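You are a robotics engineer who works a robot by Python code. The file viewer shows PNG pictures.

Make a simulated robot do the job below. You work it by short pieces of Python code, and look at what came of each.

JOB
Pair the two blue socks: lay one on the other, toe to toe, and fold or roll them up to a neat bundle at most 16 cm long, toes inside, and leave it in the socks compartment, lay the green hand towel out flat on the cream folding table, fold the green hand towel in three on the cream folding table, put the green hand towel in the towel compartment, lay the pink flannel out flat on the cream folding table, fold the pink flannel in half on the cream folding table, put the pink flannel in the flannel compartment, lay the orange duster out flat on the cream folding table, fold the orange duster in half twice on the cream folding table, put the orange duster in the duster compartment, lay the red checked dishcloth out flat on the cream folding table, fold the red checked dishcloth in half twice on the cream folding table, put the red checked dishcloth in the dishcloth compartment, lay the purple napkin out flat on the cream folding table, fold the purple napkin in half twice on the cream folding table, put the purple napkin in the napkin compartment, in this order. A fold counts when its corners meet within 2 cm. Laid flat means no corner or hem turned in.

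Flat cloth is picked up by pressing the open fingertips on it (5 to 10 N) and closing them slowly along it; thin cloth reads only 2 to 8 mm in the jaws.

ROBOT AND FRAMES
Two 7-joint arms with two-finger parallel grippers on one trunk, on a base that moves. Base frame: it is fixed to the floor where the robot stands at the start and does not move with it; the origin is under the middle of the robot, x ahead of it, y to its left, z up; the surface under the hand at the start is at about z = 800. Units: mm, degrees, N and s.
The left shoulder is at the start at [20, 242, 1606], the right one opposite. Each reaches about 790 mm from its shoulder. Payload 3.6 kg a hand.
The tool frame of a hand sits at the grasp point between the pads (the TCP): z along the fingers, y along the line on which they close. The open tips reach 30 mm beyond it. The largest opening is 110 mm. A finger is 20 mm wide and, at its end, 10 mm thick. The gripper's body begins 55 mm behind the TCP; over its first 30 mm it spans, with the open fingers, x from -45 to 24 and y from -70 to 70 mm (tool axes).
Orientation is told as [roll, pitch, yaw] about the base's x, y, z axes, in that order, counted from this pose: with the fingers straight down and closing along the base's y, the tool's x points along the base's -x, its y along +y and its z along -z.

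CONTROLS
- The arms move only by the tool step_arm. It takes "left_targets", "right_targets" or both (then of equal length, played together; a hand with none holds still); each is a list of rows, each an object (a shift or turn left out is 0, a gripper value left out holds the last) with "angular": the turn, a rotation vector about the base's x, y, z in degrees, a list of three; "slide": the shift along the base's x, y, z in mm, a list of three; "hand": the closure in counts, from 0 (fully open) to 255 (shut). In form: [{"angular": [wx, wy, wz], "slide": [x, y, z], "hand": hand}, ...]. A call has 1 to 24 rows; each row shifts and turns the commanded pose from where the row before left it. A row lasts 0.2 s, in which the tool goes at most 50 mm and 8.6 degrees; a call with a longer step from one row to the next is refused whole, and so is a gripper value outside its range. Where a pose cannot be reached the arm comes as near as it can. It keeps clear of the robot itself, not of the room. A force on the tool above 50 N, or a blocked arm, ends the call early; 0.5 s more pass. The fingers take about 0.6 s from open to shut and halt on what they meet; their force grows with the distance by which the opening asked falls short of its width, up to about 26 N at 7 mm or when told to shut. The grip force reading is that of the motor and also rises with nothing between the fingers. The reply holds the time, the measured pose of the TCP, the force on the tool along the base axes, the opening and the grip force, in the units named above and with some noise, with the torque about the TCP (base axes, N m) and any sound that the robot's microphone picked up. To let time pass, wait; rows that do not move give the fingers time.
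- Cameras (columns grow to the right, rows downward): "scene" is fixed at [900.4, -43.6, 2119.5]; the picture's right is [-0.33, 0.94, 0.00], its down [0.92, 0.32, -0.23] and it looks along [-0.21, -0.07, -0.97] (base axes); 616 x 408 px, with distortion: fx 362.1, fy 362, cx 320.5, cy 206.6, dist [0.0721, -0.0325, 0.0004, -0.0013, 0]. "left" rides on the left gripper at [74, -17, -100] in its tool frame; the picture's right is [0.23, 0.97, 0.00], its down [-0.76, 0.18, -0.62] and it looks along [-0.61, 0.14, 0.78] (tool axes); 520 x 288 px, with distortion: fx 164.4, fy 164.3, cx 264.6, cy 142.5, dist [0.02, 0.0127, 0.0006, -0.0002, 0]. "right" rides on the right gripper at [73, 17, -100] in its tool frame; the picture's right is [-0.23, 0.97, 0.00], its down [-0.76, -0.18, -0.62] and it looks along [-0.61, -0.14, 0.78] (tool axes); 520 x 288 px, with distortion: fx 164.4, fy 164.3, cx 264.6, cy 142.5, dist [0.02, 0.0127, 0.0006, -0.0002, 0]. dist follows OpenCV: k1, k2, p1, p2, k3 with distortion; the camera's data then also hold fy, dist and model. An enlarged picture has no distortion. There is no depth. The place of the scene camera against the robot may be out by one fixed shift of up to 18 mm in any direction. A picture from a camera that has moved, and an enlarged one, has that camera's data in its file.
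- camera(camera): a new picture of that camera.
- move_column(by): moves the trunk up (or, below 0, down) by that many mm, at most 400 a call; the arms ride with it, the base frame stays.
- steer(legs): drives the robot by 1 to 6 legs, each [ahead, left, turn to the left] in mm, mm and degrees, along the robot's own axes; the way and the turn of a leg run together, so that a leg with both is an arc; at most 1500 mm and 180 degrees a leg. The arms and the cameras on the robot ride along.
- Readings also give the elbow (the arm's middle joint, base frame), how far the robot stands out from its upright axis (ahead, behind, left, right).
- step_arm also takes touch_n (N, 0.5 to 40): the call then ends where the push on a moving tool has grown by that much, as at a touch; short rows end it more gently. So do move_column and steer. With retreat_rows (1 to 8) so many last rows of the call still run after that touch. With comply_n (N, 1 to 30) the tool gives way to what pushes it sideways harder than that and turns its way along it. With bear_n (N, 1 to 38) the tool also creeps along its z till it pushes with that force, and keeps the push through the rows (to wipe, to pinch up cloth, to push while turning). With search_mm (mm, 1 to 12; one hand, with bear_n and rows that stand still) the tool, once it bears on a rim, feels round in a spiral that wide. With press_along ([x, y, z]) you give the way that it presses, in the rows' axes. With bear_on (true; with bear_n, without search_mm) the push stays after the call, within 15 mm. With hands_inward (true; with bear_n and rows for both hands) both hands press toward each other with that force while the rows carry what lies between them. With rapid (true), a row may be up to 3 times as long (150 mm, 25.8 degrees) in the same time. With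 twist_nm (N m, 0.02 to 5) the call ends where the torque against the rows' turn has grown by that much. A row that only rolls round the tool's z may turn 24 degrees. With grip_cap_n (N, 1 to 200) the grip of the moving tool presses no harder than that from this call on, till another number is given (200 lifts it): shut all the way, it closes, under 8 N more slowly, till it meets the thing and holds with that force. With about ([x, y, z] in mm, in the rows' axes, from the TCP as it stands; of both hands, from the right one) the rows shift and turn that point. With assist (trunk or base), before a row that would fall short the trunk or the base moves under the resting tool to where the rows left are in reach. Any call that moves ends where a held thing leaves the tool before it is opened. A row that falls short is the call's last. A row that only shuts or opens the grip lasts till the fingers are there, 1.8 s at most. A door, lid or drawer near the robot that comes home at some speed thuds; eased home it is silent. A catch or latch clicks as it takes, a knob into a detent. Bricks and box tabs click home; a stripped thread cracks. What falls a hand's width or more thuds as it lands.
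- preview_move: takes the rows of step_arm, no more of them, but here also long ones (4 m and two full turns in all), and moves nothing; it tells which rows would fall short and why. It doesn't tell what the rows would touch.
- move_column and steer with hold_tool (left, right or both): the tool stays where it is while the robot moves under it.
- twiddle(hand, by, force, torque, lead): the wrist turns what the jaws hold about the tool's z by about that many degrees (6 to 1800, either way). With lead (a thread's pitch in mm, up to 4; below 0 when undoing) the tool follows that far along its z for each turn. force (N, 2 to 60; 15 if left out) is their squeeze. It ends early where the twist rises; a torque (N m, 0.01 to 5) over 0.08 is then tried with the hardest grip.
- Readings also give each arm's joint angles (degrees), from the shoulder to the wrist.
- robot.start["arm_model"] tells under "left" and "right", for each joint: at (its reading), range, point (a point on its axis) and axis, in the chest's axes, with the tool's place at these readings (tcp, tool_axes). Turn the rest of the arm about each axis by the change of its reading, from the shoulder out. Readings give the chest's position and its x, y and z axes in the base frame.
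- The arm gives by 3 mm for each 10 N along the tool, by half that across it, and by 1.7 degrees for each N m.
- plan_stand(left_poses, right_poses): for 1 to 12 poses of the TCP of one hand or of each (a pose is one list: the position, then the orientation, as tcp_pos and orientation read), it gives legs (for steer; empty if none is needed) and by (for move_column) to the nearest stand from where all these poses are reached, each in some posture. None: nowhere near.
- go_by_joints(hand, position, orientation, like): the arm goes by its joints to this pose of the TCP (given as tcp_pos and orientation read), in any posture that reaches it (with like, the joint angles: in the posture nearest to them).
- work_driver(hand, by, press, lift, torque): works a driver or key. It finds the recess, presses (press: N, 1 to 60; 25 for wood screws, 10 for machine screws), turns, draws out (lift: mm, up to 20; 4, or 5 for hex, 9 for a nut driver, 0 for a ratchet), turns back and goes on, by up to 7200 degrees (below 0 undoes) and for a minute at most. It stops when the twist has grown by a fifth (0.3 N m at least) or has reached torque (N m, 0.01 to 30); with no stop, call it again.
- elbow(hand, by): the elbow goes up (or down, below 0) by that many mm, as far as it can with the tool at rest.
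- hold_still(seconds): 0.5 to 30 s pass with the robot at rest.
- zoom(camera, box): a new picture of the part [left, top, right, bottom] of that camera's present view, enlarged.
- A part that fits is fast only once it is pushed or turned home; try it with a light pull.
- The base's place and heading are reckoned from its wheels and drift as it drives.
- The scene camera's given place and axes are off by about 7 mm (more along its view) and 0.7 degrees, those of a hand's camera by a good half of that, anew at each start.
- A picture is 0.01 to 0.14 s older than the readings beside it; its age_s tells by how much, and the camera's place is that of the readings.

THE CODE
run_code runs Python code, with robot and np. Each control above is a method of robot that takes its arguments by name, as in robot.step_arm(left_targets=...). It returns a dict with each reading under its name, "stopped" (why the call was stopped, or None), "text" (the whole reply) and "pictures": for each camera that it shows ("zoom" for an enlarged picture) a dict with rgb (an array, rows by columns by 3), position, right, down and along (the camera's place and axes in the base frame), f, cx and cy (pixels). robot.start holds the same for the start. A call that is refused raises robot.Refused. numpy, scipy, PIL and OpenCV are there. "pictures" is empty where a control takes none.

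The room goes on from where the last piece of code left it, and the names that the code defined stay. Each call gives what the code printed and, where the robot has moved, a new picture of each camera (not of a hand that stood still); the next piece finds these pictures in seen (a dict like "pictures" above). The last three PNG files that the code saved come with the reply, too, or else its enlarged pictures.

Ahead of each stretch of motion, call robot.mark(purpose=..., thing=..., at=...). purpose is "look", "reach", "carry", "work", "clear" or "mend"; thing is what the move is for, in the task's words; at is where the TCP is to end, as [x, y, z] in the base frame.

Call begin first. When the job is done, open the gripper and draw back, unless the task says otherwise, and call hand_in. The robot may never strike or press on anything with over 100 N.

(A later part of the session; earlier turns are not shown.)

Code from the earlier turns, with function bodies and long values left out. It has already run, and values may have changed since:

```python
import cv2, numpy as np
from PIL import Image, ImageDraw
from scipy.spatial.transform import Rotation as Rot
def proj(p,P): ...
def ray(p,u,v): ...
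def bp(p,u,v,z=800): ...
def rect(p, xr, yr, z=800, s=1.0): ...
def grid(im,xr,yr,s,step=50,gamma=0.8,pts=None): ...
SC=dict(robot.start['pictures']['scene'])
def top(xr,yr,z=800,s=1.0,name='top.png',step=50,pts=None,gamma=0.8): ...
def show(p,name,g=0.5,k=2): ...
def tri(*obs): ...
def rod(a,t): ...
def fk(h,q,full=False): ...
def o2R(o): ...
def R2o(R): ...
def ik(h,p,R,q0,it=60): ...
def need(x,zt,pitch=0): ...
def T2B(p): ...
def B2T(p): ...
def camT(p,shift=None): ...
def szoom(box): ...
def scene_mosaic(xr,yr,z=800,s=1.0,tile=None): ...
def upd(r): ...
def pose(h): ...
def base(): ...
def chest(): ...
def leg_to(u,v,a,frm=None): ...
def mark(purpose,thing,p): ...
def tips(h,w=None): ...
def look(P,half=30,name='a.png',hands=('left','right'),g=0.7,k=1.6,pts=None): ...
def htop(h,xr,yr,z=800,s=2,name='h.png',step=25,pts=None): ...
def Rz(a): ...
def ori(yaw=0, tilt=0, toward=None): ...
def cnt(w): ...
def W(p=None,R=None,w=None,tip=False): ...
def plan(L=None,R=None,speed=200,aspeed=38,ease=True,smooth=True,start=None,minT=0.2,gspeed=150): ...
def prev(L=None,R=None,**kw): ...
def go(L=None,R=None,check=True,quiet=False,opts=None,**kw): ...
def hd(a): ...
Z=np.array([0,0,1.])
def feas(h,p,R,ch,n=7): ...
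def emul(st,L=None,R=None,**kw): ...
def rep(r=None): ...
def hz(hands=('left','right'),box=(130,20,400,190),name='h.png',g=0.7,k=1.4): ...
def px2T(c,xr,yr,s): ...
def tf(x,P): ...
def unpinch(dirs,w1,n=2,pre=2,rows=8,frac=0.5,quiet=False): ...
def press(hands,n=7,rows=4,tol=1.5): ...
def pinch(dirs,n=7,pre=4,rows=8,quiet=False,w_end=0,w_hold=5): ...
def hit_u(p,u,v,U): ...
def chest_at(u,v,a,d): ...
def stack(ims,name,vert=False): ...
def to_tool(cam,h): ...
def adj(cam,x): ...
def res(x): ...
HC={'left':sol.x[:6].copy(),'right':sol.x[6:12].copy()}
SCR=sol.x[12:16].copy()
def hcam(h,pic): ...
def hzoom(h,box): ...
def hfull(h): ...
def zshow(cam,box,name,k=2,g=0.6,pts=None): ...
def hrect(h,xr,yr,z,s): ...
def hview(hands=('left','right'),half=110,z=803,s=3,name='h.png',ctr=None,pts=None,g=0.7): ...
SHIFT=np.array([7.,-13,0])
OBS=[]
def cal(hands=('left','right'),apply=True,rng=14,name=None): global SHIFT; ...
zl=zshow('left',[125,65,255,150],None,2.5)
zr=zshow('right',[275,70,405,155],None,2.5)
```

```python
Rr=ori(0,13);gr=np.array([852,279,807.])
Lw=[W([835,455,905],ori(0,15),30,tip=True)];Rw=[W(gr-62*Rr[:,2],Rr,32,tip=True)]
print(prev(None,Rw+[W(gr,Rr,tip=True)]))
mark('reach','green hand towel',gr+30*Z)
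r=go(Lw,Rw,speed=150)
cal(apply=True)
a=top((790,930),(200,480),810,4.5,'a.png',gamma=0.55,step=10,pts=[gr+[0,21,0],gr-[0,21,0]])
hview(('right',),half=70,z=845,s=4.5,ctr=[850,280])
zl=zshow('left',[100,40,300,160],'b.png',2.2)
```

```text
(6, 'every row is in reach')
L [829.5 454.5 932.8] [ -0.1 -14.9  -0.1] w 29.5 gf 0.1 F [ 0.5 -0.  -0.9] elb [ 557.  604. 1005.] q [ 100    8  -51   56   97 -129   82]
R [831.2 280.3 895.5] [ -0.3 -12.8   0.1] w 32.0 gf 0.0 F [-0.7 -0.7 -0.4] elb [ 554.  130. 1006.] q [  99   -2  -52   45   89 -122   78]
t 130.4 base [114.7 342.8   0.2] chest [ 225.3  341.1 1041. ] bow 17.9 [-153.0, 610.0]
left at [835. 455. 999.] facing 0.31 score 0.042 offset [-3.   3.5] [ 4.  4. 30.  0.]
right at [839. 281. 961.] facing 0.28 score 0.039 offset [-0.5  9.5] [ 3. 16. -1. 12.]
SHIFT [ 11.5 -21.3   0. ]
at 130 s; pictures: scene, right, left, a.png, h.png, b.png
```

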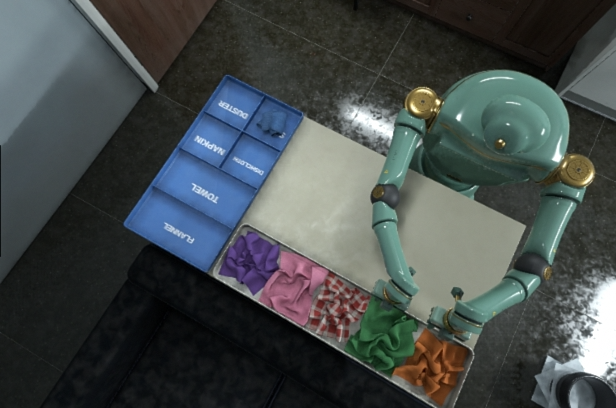

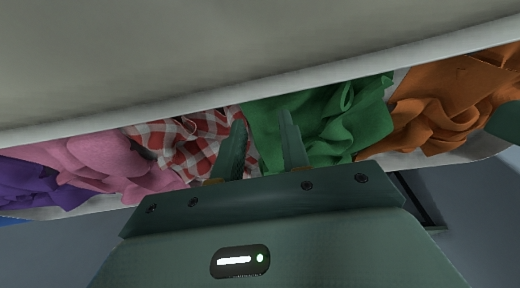

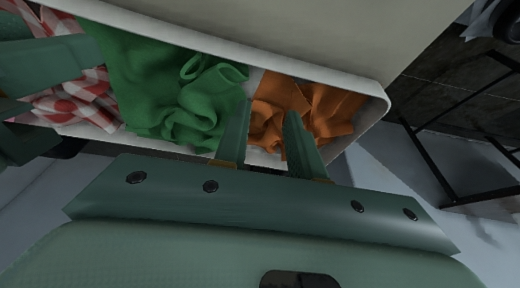

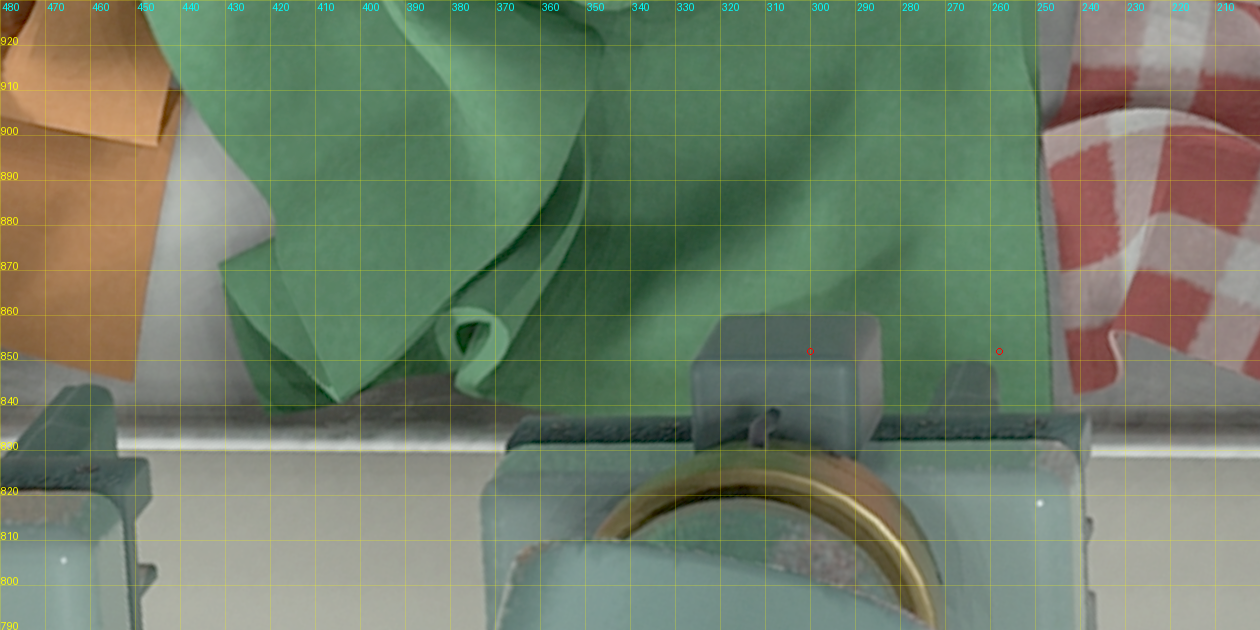

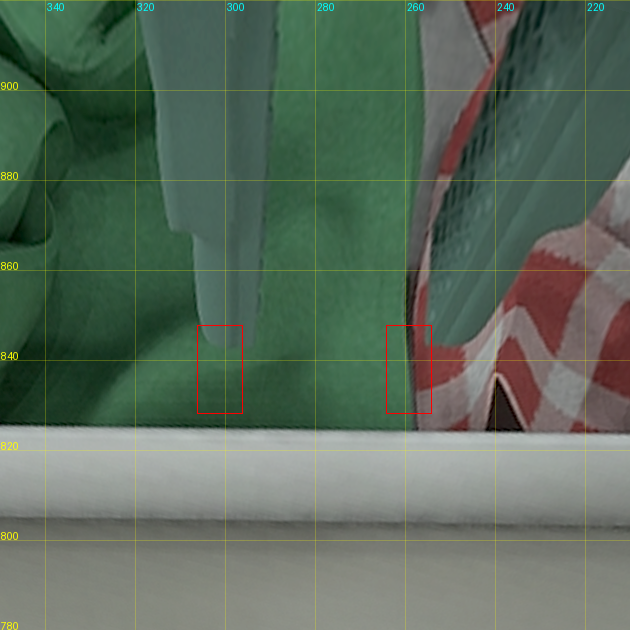

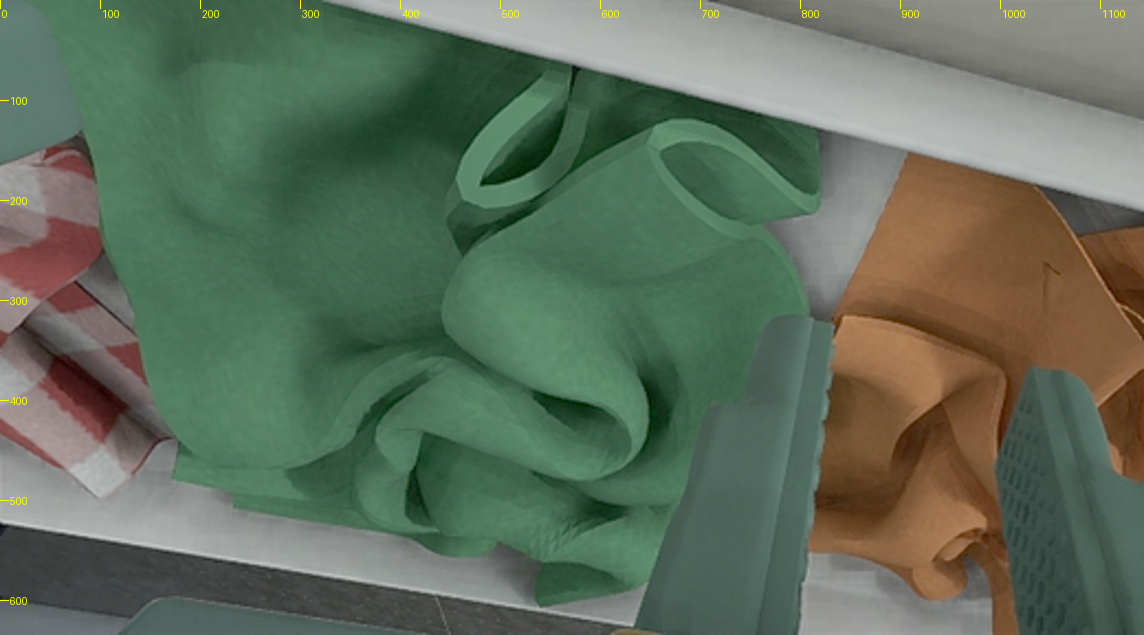

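```python
SHIFT=np.array([9.1,-17.4,0]);OBS=OBS[:2]
gr=np.array([850,278,807.])
r=go(None,[W(gr-12*Rr[:,2],Rr,tip=True)],speed=60,quiet=True)
r=go(None,[W(gr+8*Rr[:,2],Rr,tip=True)],speed=15,ease=False,opts=dict(touch_n=2.5))
print('tip',pose('right')[0]+30*pose('right')[1][:,2])
if r['stopped']:
    r=pinch({'right':hd(90)*0.5},n=7,pre=2,rows=6)
    print('tip',pose('right')[0]+30*pose('right')[1][:,2])
hz(('right',),box=(130,30,400,180),k=2)
```

```text
STOPPED: stopped in row 6 (right hand): the force on the tool changed by as much as was asked; the commanded pose now lies on the row's line, as far along as the tool got
L [829.2 454.7 932.7] [ -0.1 -14.9  -0.1] w 29.5 gf 0.1 F [-0.4  0.4 -1.1] elb [ 557.  604. 1005.] q [ 100    8  -51   56   97 -129   82]
R [843.2 279.1 838.1] [  0.1 -13.1   0.1] w 32.0 gf 0.1 F [0.7 1.3 1.6] elb [552. 136. 984.] q [  95   -3  -54   40   82 -111   70]
t 134.1 base [114.7 342.8   0.2] chest [ 225.1  341.2 1041. ] bow 17.9 [-154.0, 609.0]
tip [850.  279.1 808.9]
L [829.3 454.  931.9] [ -0.1 -15.   -0.1] w 29.5 gf 0.0 F [ 0.1 -0.3 -0.4] elb [ 557.  604. 1005.] q [ 100    8  -51   56   97 -129   82]
R [843.1 285.4 838.3] [  0.5 -13.   -0.5] w 5.7 gf 4.4 F [-0.  -1.1  6.1] elb [549. 146. 987.] q [  96   -4  -54   38   81 -110   69]
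t 140.8 base [114.7 342.8   0.2] chest [ 224.7  341.1 1041.1] bow 17.9 [-154.0, 609.0]
tip [849.8 285.6 809.1]
at 141 s; pictures: scene, right, h.png
```

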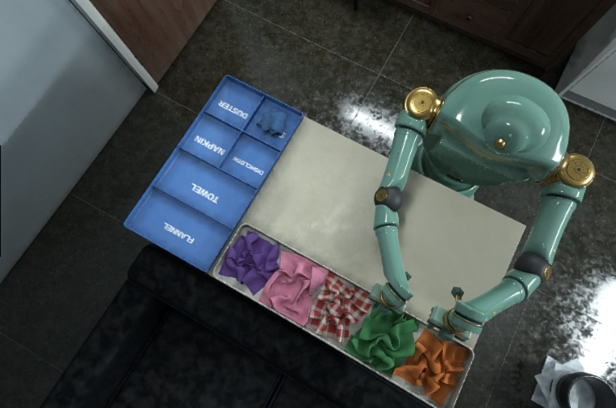

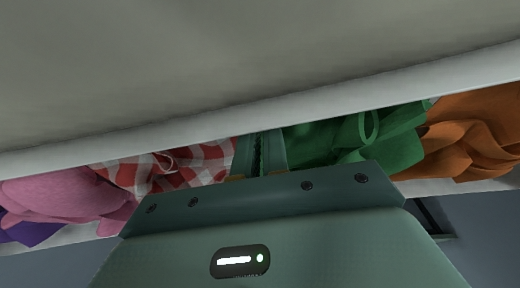

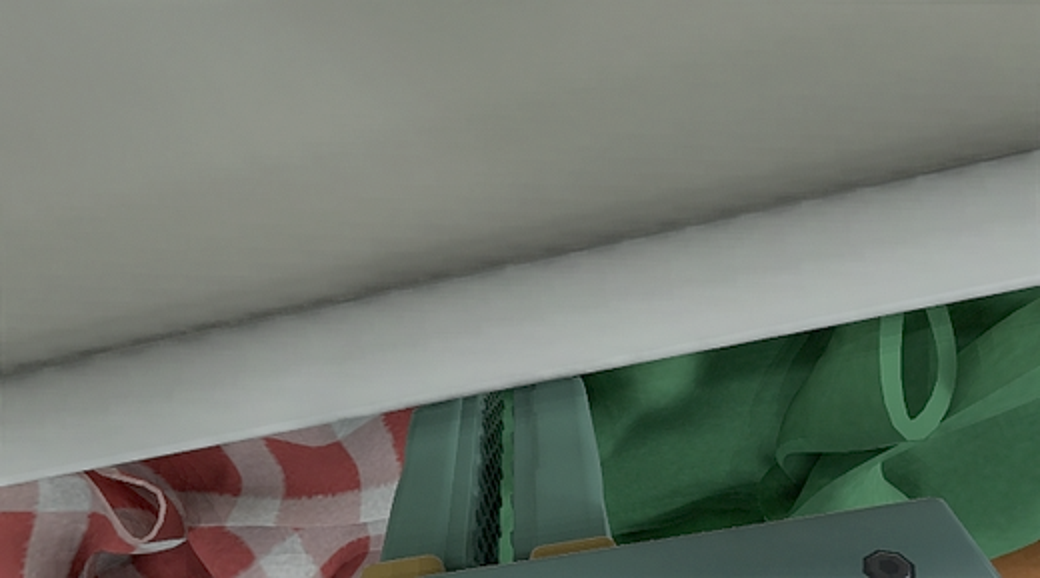

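```python
mark('work','green hand towel',[838,225,925])
r=go(None,[W([850,280,850],Rr,tip=True),W([848,255,885],Rr,tip=True),W([845,226,897],Rr,tip=True)],speed=80)
a=top((790,960),(170,480),815,4,'a.png',gamma=0.55,step=10)
hz(('right',),box=(200,30,470,180),k=2)
zl=zshow('left',[20,10,280,160],'b.png',2.2)
```

```text
L [829.4 454.2 932.8] [ -0.1 -14.9  -0.1] w 29.5 gf 0.1 F [-0.2  0.6 -0.2] elb [ 557.  604. 1005.] q [ 100    8  -51   56   97 -129   82]
R [839.3 227.2 921.7] [ -0.4 -12.7   0.3] w 5.7 gf 2.9 F [0.8 0.9 0.6] elb [ 554.  100. 1011.] q [ 100    4  -48   48   92 -129   77]
t 143.1 base [114.7 342.8   0.2] chest [ 225.4  341.1 1041. ] bow 18.0 [-154.0, 609.0]
at 143 s; pictures: scene, right, a.png, h.png, b.png
```

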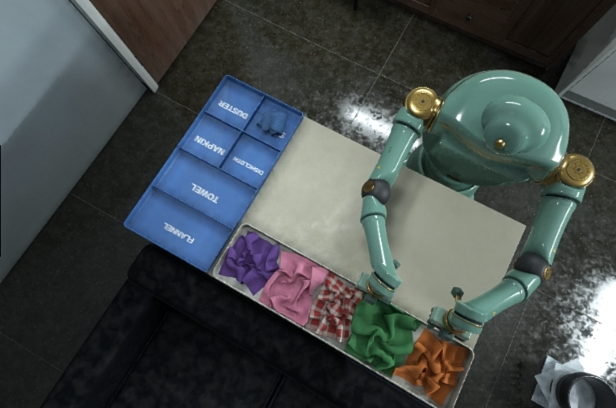

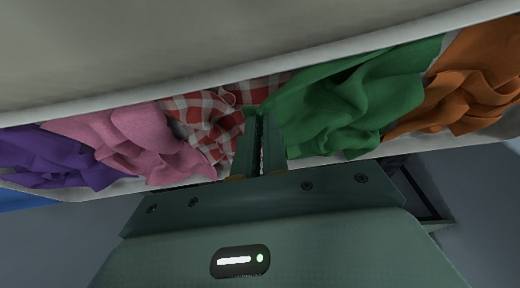

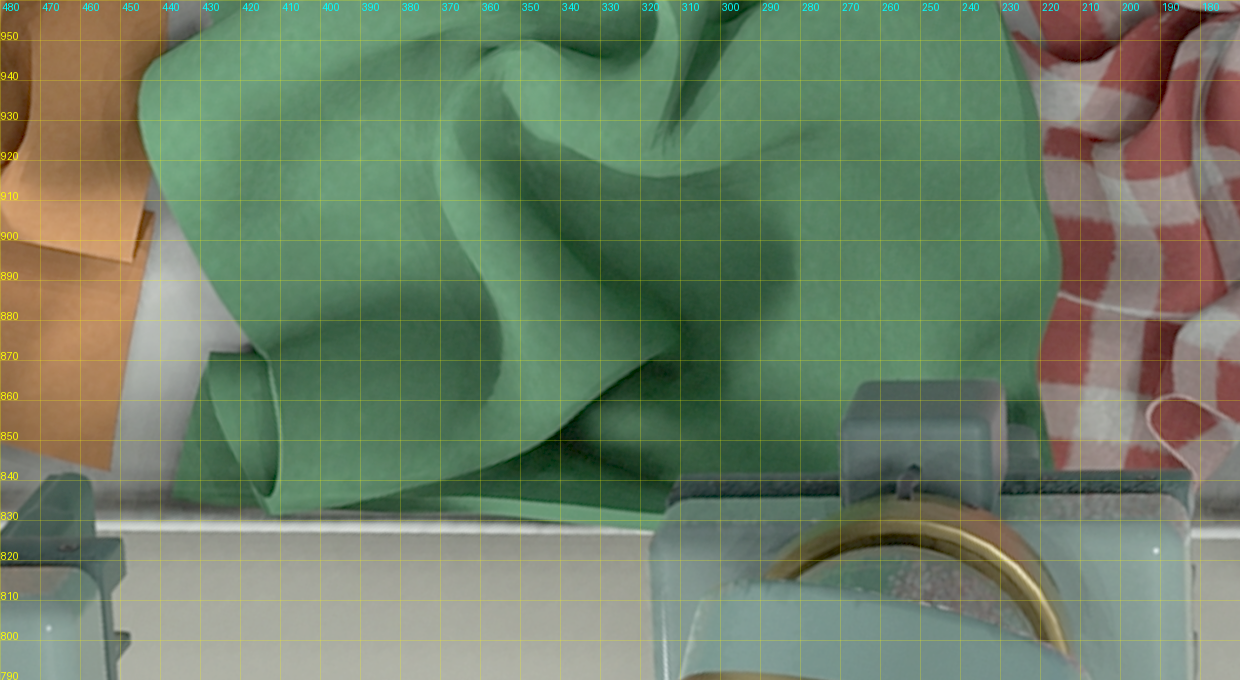

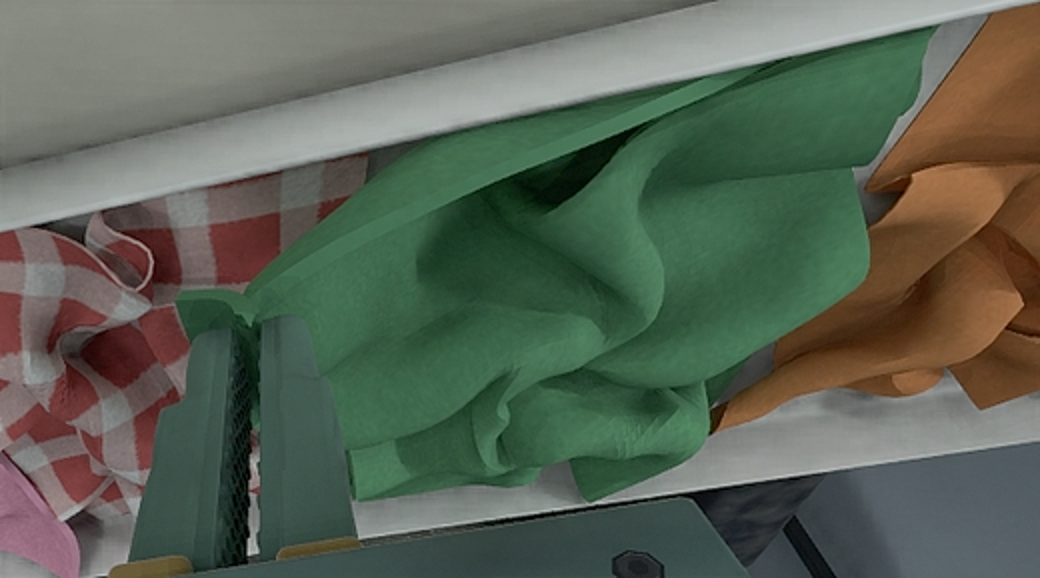

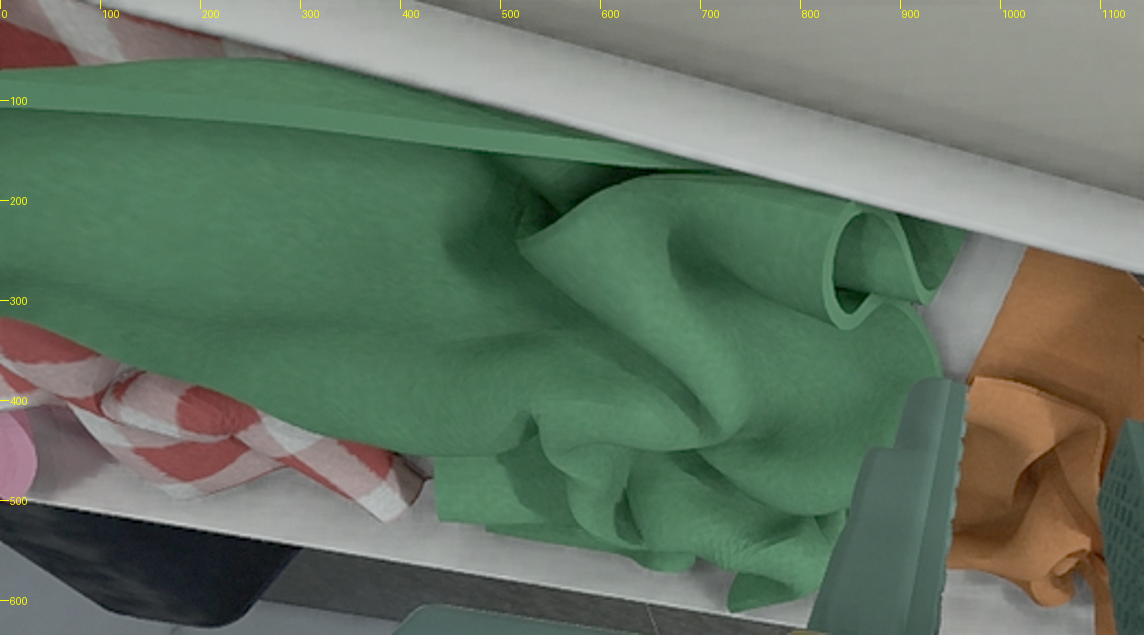

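```python
r=go(None,[W([815,224,950],ori(0,22),tip=True),W([755,222,1010],ori(0,32),tip=True)],speed=90)
a=top((700,960),(170,480),835,4,'a.png',gamma=0.55,step=10)
zl=zshow('left',[0,0,300,165],'b.png',2.2)
zr=zshow('right',[200,0,500,165],'c.png',2.2)
```

```text
L [829.3 454.2 932.7] [ -0.1 -14.9  -0.1] w 29.5 gf 0.1 F [-0.1  0.3  0. ] elb [ 557.  604. 1005.] q [ 100    8  -51   56   97 -129   82]
R [ 738.9  220.4 1036.1] [ -0.  -32.4   0.1] w 5.6 gf 3.6 F [-0.2 -1.1 -0.2] elb [ 537.   -3. 1046.] q [ 107   24  -58   97  113 -139  112]
t 145.7 base [114.7 342.8   0.2] chest [ 225.4  341.2 1040.7] bow 18.0 [-154.0, 609.0]
at 146 s; pictures: scene, right, a.png, b.png, c.png
```

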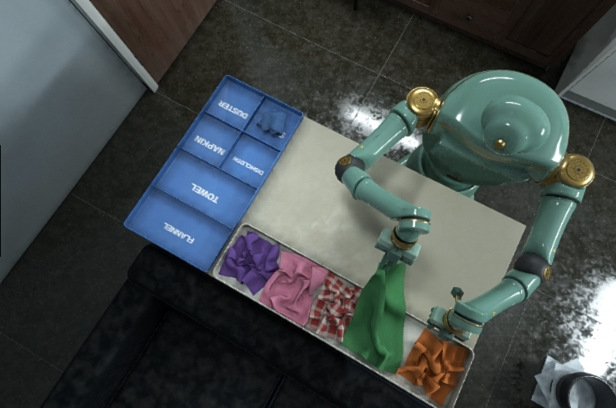

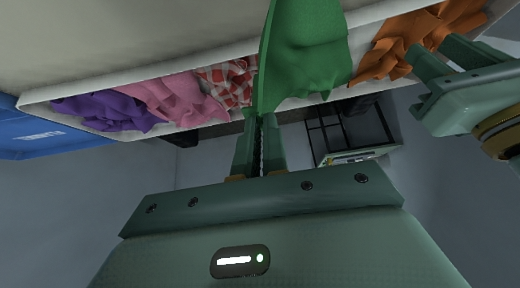

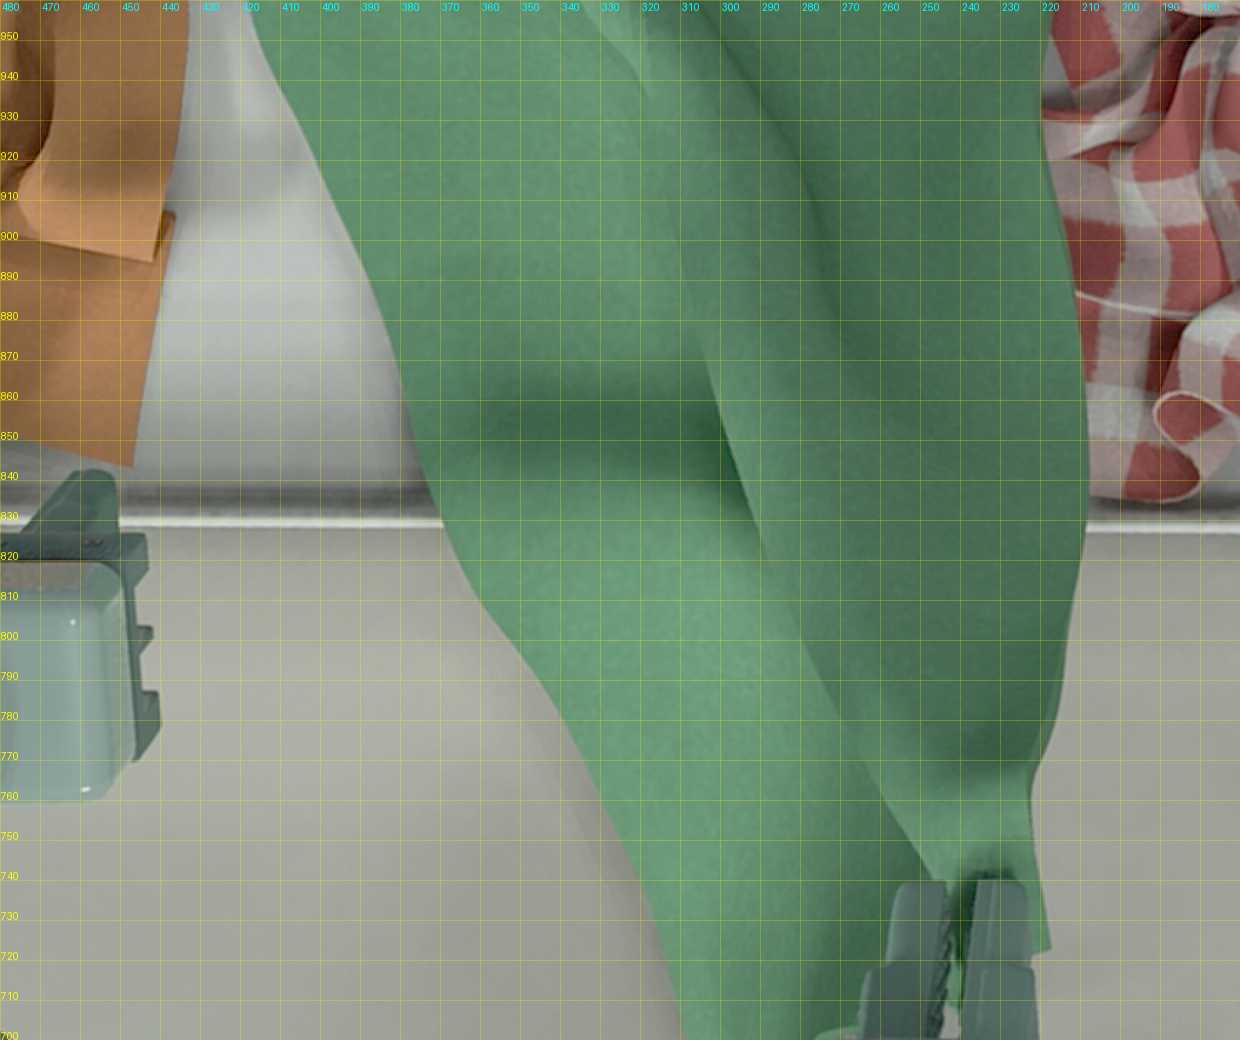

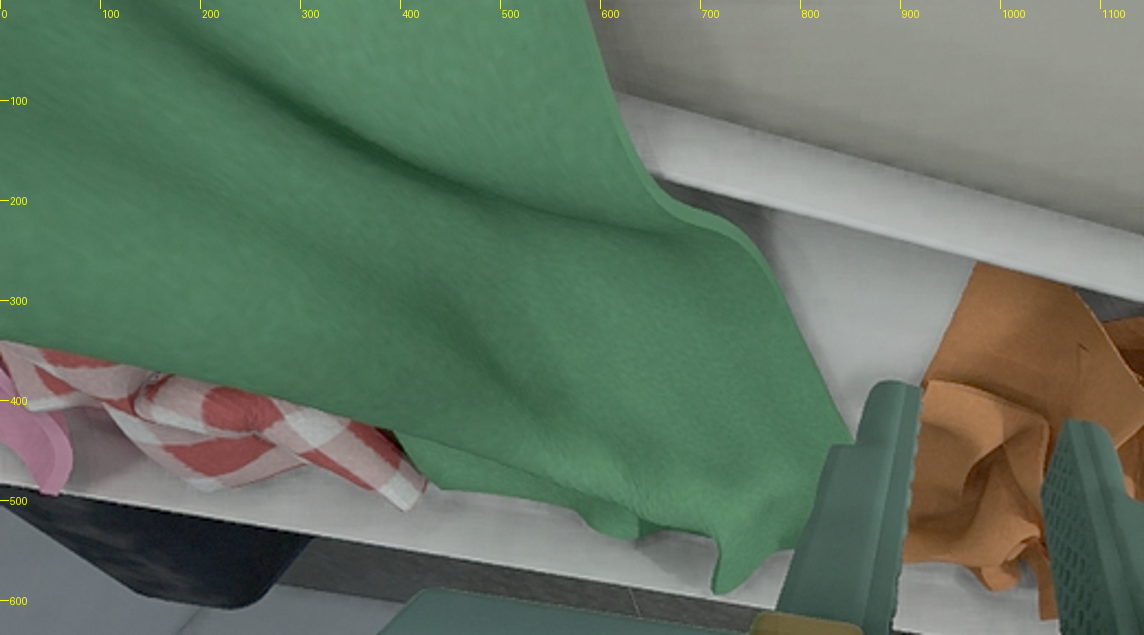

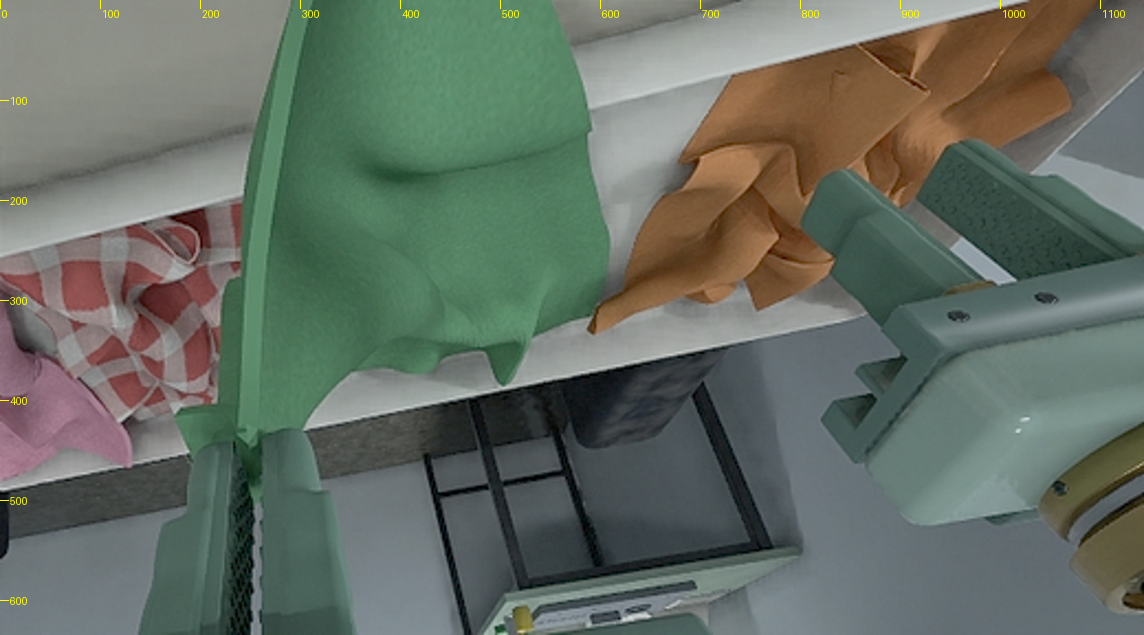

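```python
mark('reach','green hand towel',[690,290,835])
r=go([W([770,440,915],ori(-15,10),32,tip=True)],[W([705,135,960],ori(-15,28),tip=True),W([690,95,915],ori(-20,25),tip=True)],speed=110)
a=top((600,1060),(0,480),806,2.3,'a.png',gamma=0.6,step=20)
```

```text
L [764.8 441.5 943.6] [  0.1  -9.8 -14.8] w 31.5 gf 0.1 F [ 0.6 -0.3 -0.2] elb [ 550.  636. 1008.] q [ 100   14  -56   73  120 -142   90]
R [677.5 100.  943. ] [  0.2 -24.7 -19.9] w 3.4 gf 26.2 F [ 0.1  1.  -1. ] elb [ 475. -115. 1022.] q [ 101   48  -66  116  119 -135  130]
t 148.3 base [114.7 342.8   0.2] chest [ 225.2  341.1 1041.2] bow 17.9 [-154.0, 609.0]
at 148 s; pictures: scene, right, left, a.png
```

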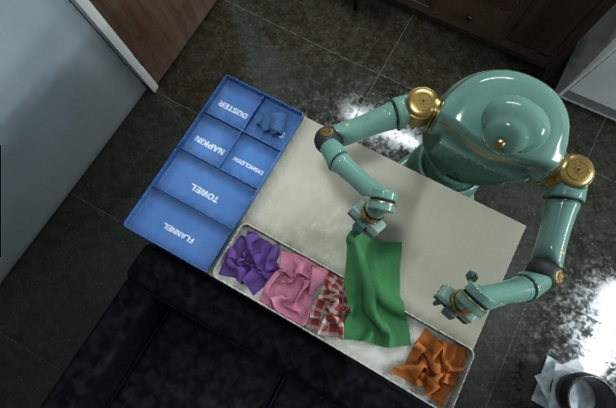

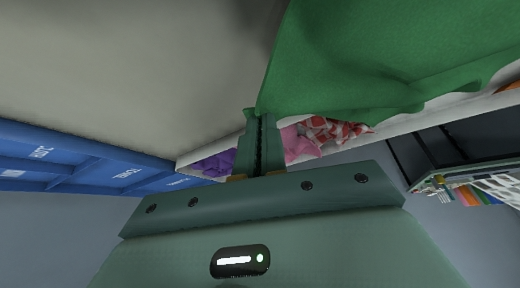

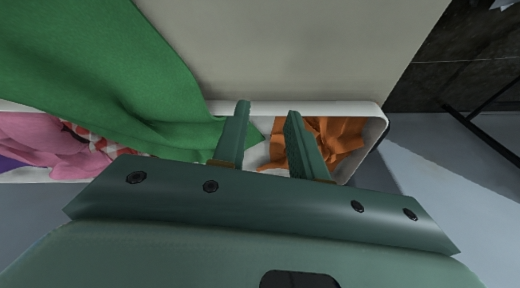

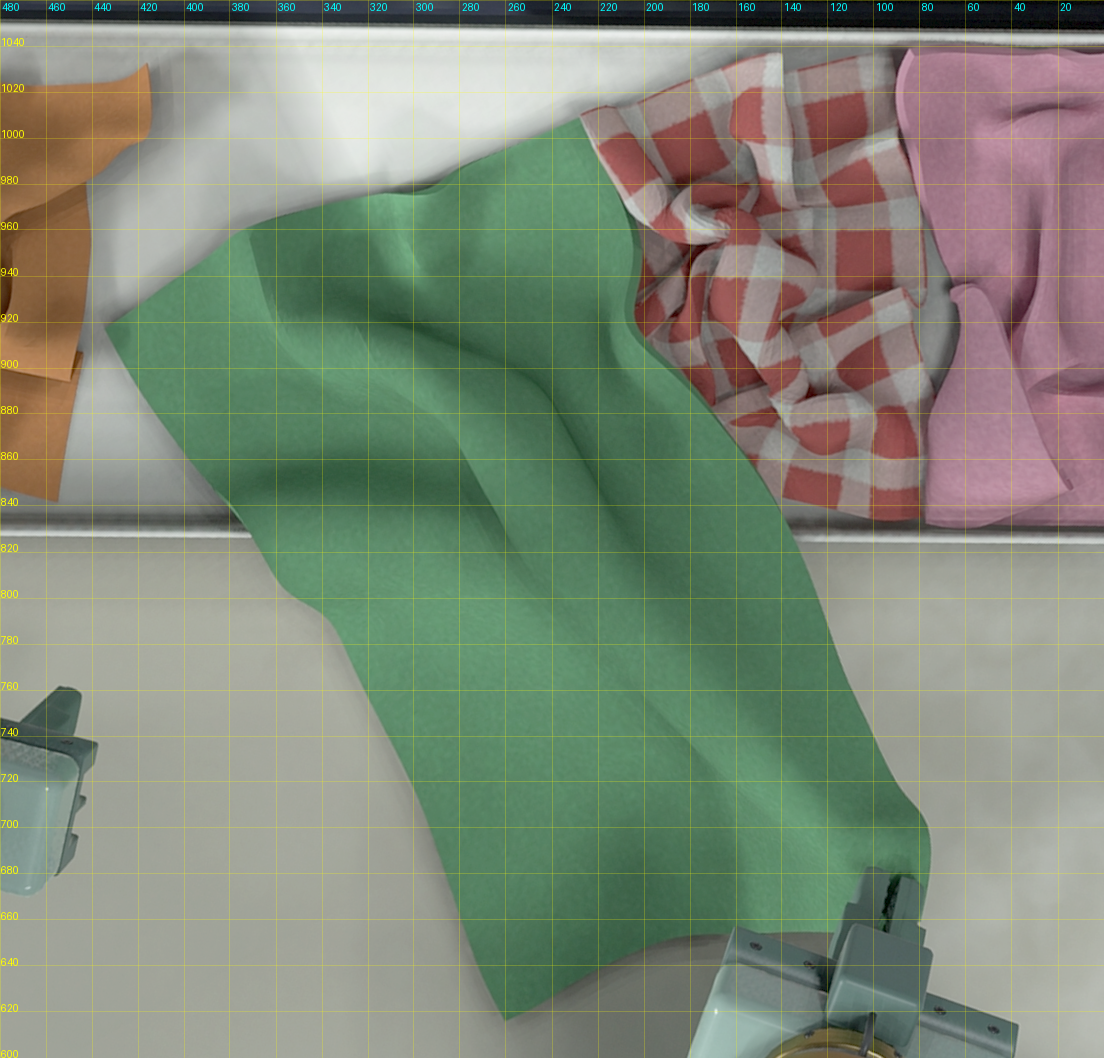

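```python
C=np.array([617,259,0.]);gl=C+29*hd(-69)+11*hd(21)+804*Z;Rl=ori(21,8)
Lw=[W(gl+[15,60,85],ori(10,8),32,tip=True),W(gl+28*Z,Rl,tip=True)]
print(prev(Lw+[W(gl,Rl,tip=True)]))
r=go(Lw,None,speed=[180,100])
hview(('left',),half=70,z=804,s=4.5)
```

```text
(9, 'every row is in reach')
L [633.9 234.9 863.6] [ 0.1 -7.9 20.7] w 31.5 gf 0.1 F [-0.8  0.3  0.8] elb [ 547.  505. 1015.] q [ 103   -9  -81   75  119 -125  146]
R [677.6 100.2 943.2] [  0.2 -24.7 -19.9] w 3.4 gf 25.8 F [ 0.  -0.2 -0.8] elb [ 475. -115. 1022.] q [ 101   48  -66  116  119 -135  130]
t 151.0 base [114.7 342.8   0.2] chest [ 225.2  341.1 1041.1] bow 17.9 [-154.0, 609.0]
at 151 s; pictures: scene, left, h.png
```

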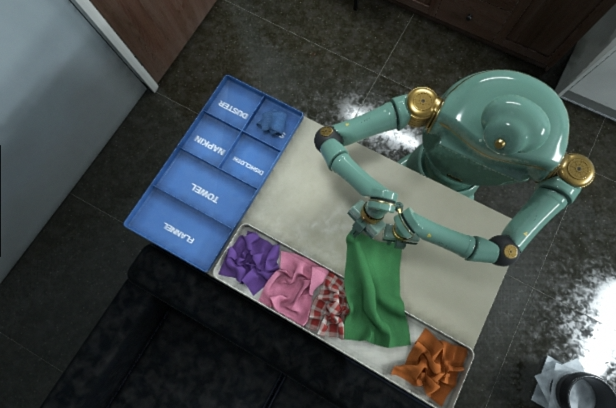

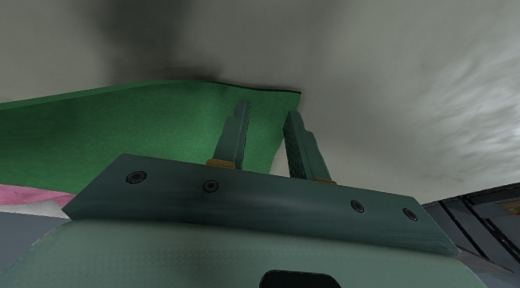

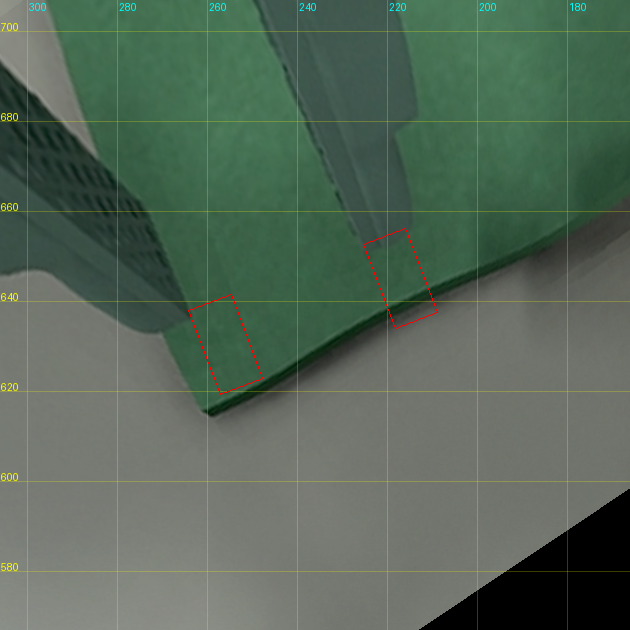

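```python
def tip(h): p,R=pose(h);return p+30*R[:,2]
Rl=ori(26,8);gl=np.array([615.5,260,0])+29*hd(-63)+11*hd(27)+807*Z
r=go([W(gl,Rl,tip=True)],None,speed=60,quiet=True)
r=pinch({'left':hd(-64)},n=7,pre=4,rows=6);print(tip('left'))
hz(('left',),box=(130,30,400,180),k=2)
```

```text
> left hand out of reach, approached as far as the arm can: row 9 (row 9: the arm would meet the robot's body; short by 2.0 mm and 0.0 degrees)
L [639.9 227.3 833. ] [-0.1 -8.3 26.4] w 4.8 gf 1.3 F [-0.8  0.6  6. ] elb [535. 487. 969.] q [  94  -12  -74   71  110 -132  152]
R [677.  100.  943.5] [  0.1 -24.8 -19.9] w 3.3 gf 26.3 F [ 0.3 -0.5  0.4] elb [ 475. -115. 1022.] q [ 102   48  -66  116  119 -135  130]
t 154.8 base [114.7 342.8   0.2] chest [ 224.5  340.1 1039.6] bow 18.0 [-154.0, 609.0]
[643.8 229.1 803.3]
at 155 s; pictures: scene, left, h.png
```

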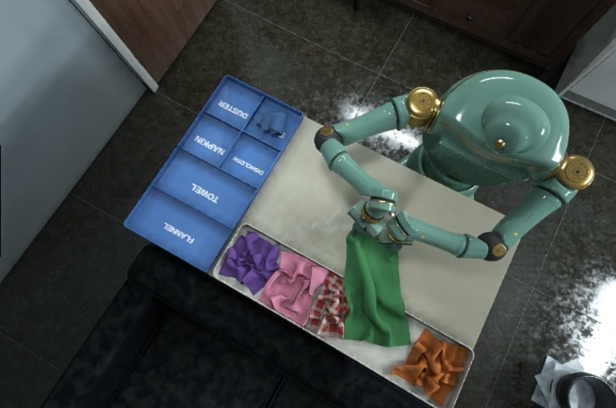

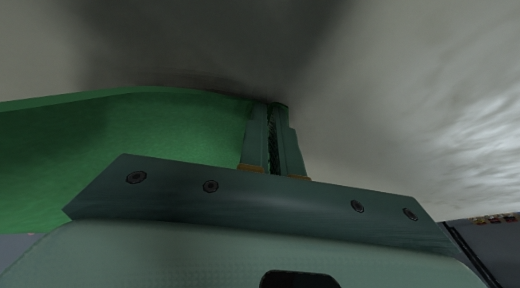

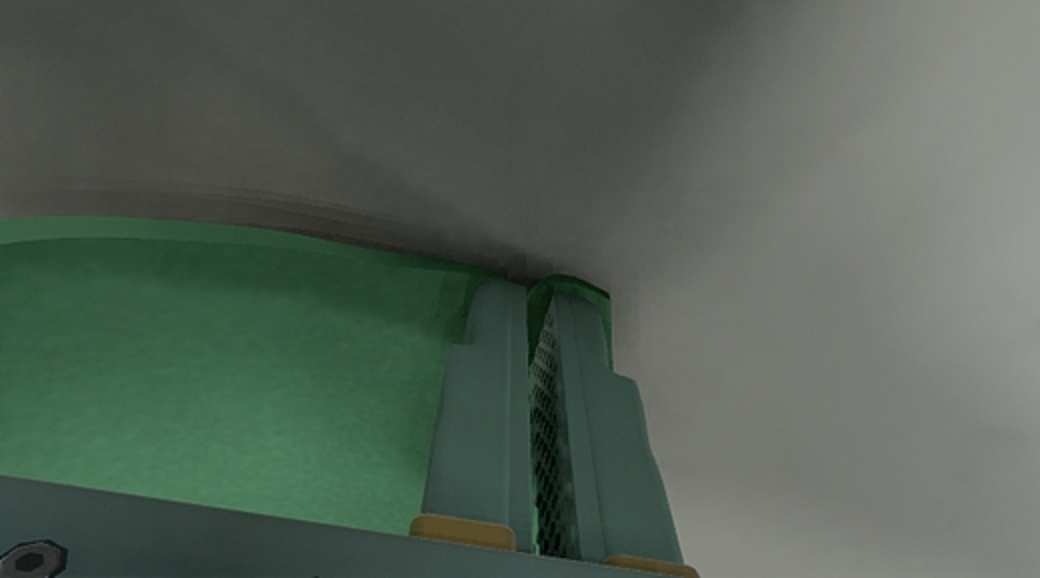

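```python
mark('carry','green hand towel',[440,80,840])
Lw=[W([650,240,850],ori(20,12),tip=True),W([690,280,930],ori(6,28),tip=True),W([745,295,1025],ori(0,48),tip=True)]
Rw=[W([690,95,920],ori(-18,25),tip=True),W([705,108,950],ori(-8,32),tip=True),W([745,125,1025],ori(0,48),tip=True)]
print(prev(Lw,Rw))
r=go(Lw,Rw,speed=120)
hz(box=(60,0,460,190),k=1.4)
a=top((640,1060),(0,480),950,2.3,'a.png',gamma=0.6,step=20)
```

```text
(8, 'every row is in reach')
L [ 725.8  296.1 1044.1] [  0.  -47.8  -0.5] w 4.0 gf 0.0 F [ 0.3 -0.2  0.2] elb [ 555.  558. 1043.] q [ 107    0  -63   90   90 -137  121]
R [ 722.9  124.  1046.2] [ -0.1 -47.9  -0.4] w 3.3 gf 25.9 F [-0.3 -0.1 -1. ] elb [ 490.  -94. 1007.] q [  97   42  -48  116   97 -128  100]
t 157.8 base [114.7 342.8   0.2] chest [ 225.7  340.6 1040.8] bow 17.9 [-154.0, 609.0]
at 158 s; pictures: scene, right, left, h.png, a.png
```

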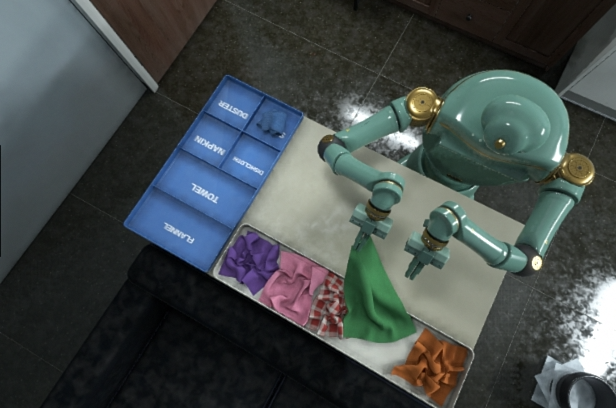

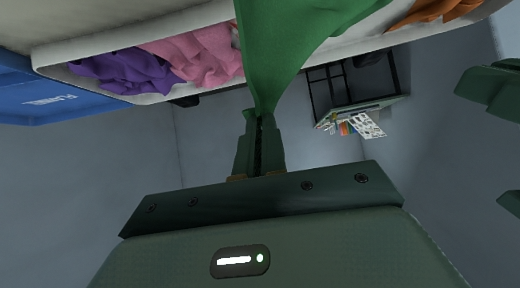

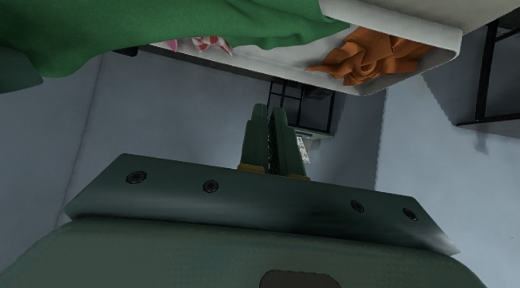

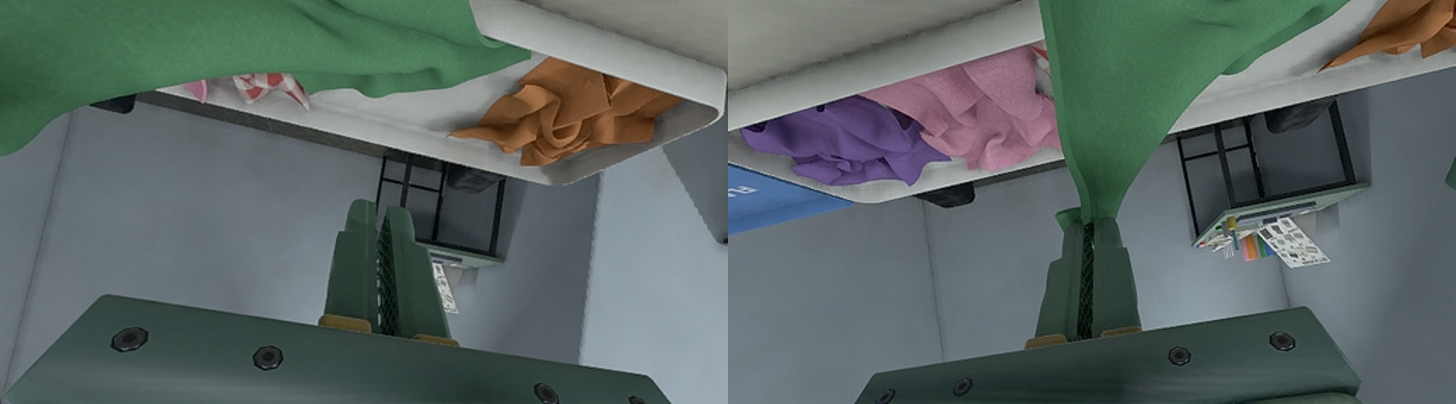

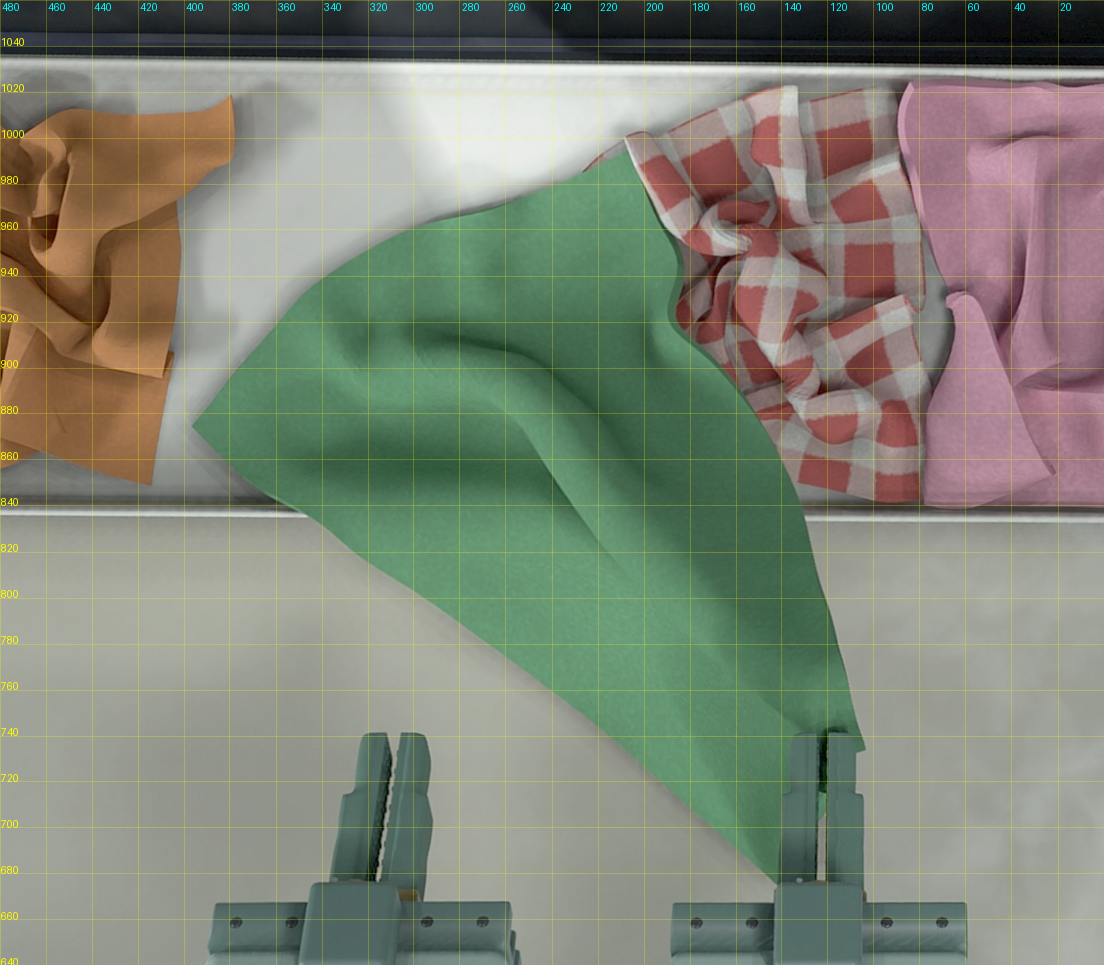

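```python
a=top((520,900),(0,480),804,2.5,'a.png',gamma=0.6,step=20)
zl=zshow('left',[0,0,300,165],'b.png',2.2)
cal(apply=False)
```

```text
left at [ 695.  296. 1103.] facing 0.83 score 0.1 offset [-4.  -4.5] [11. 15. 20. 18.]
right at [ 692.  124. 1105.] facing 0.84 score 0.1 offset [-0.5 -6. ] [14. 20. 14. 19.]
at 158 s; pictures: a.png, b.png
```

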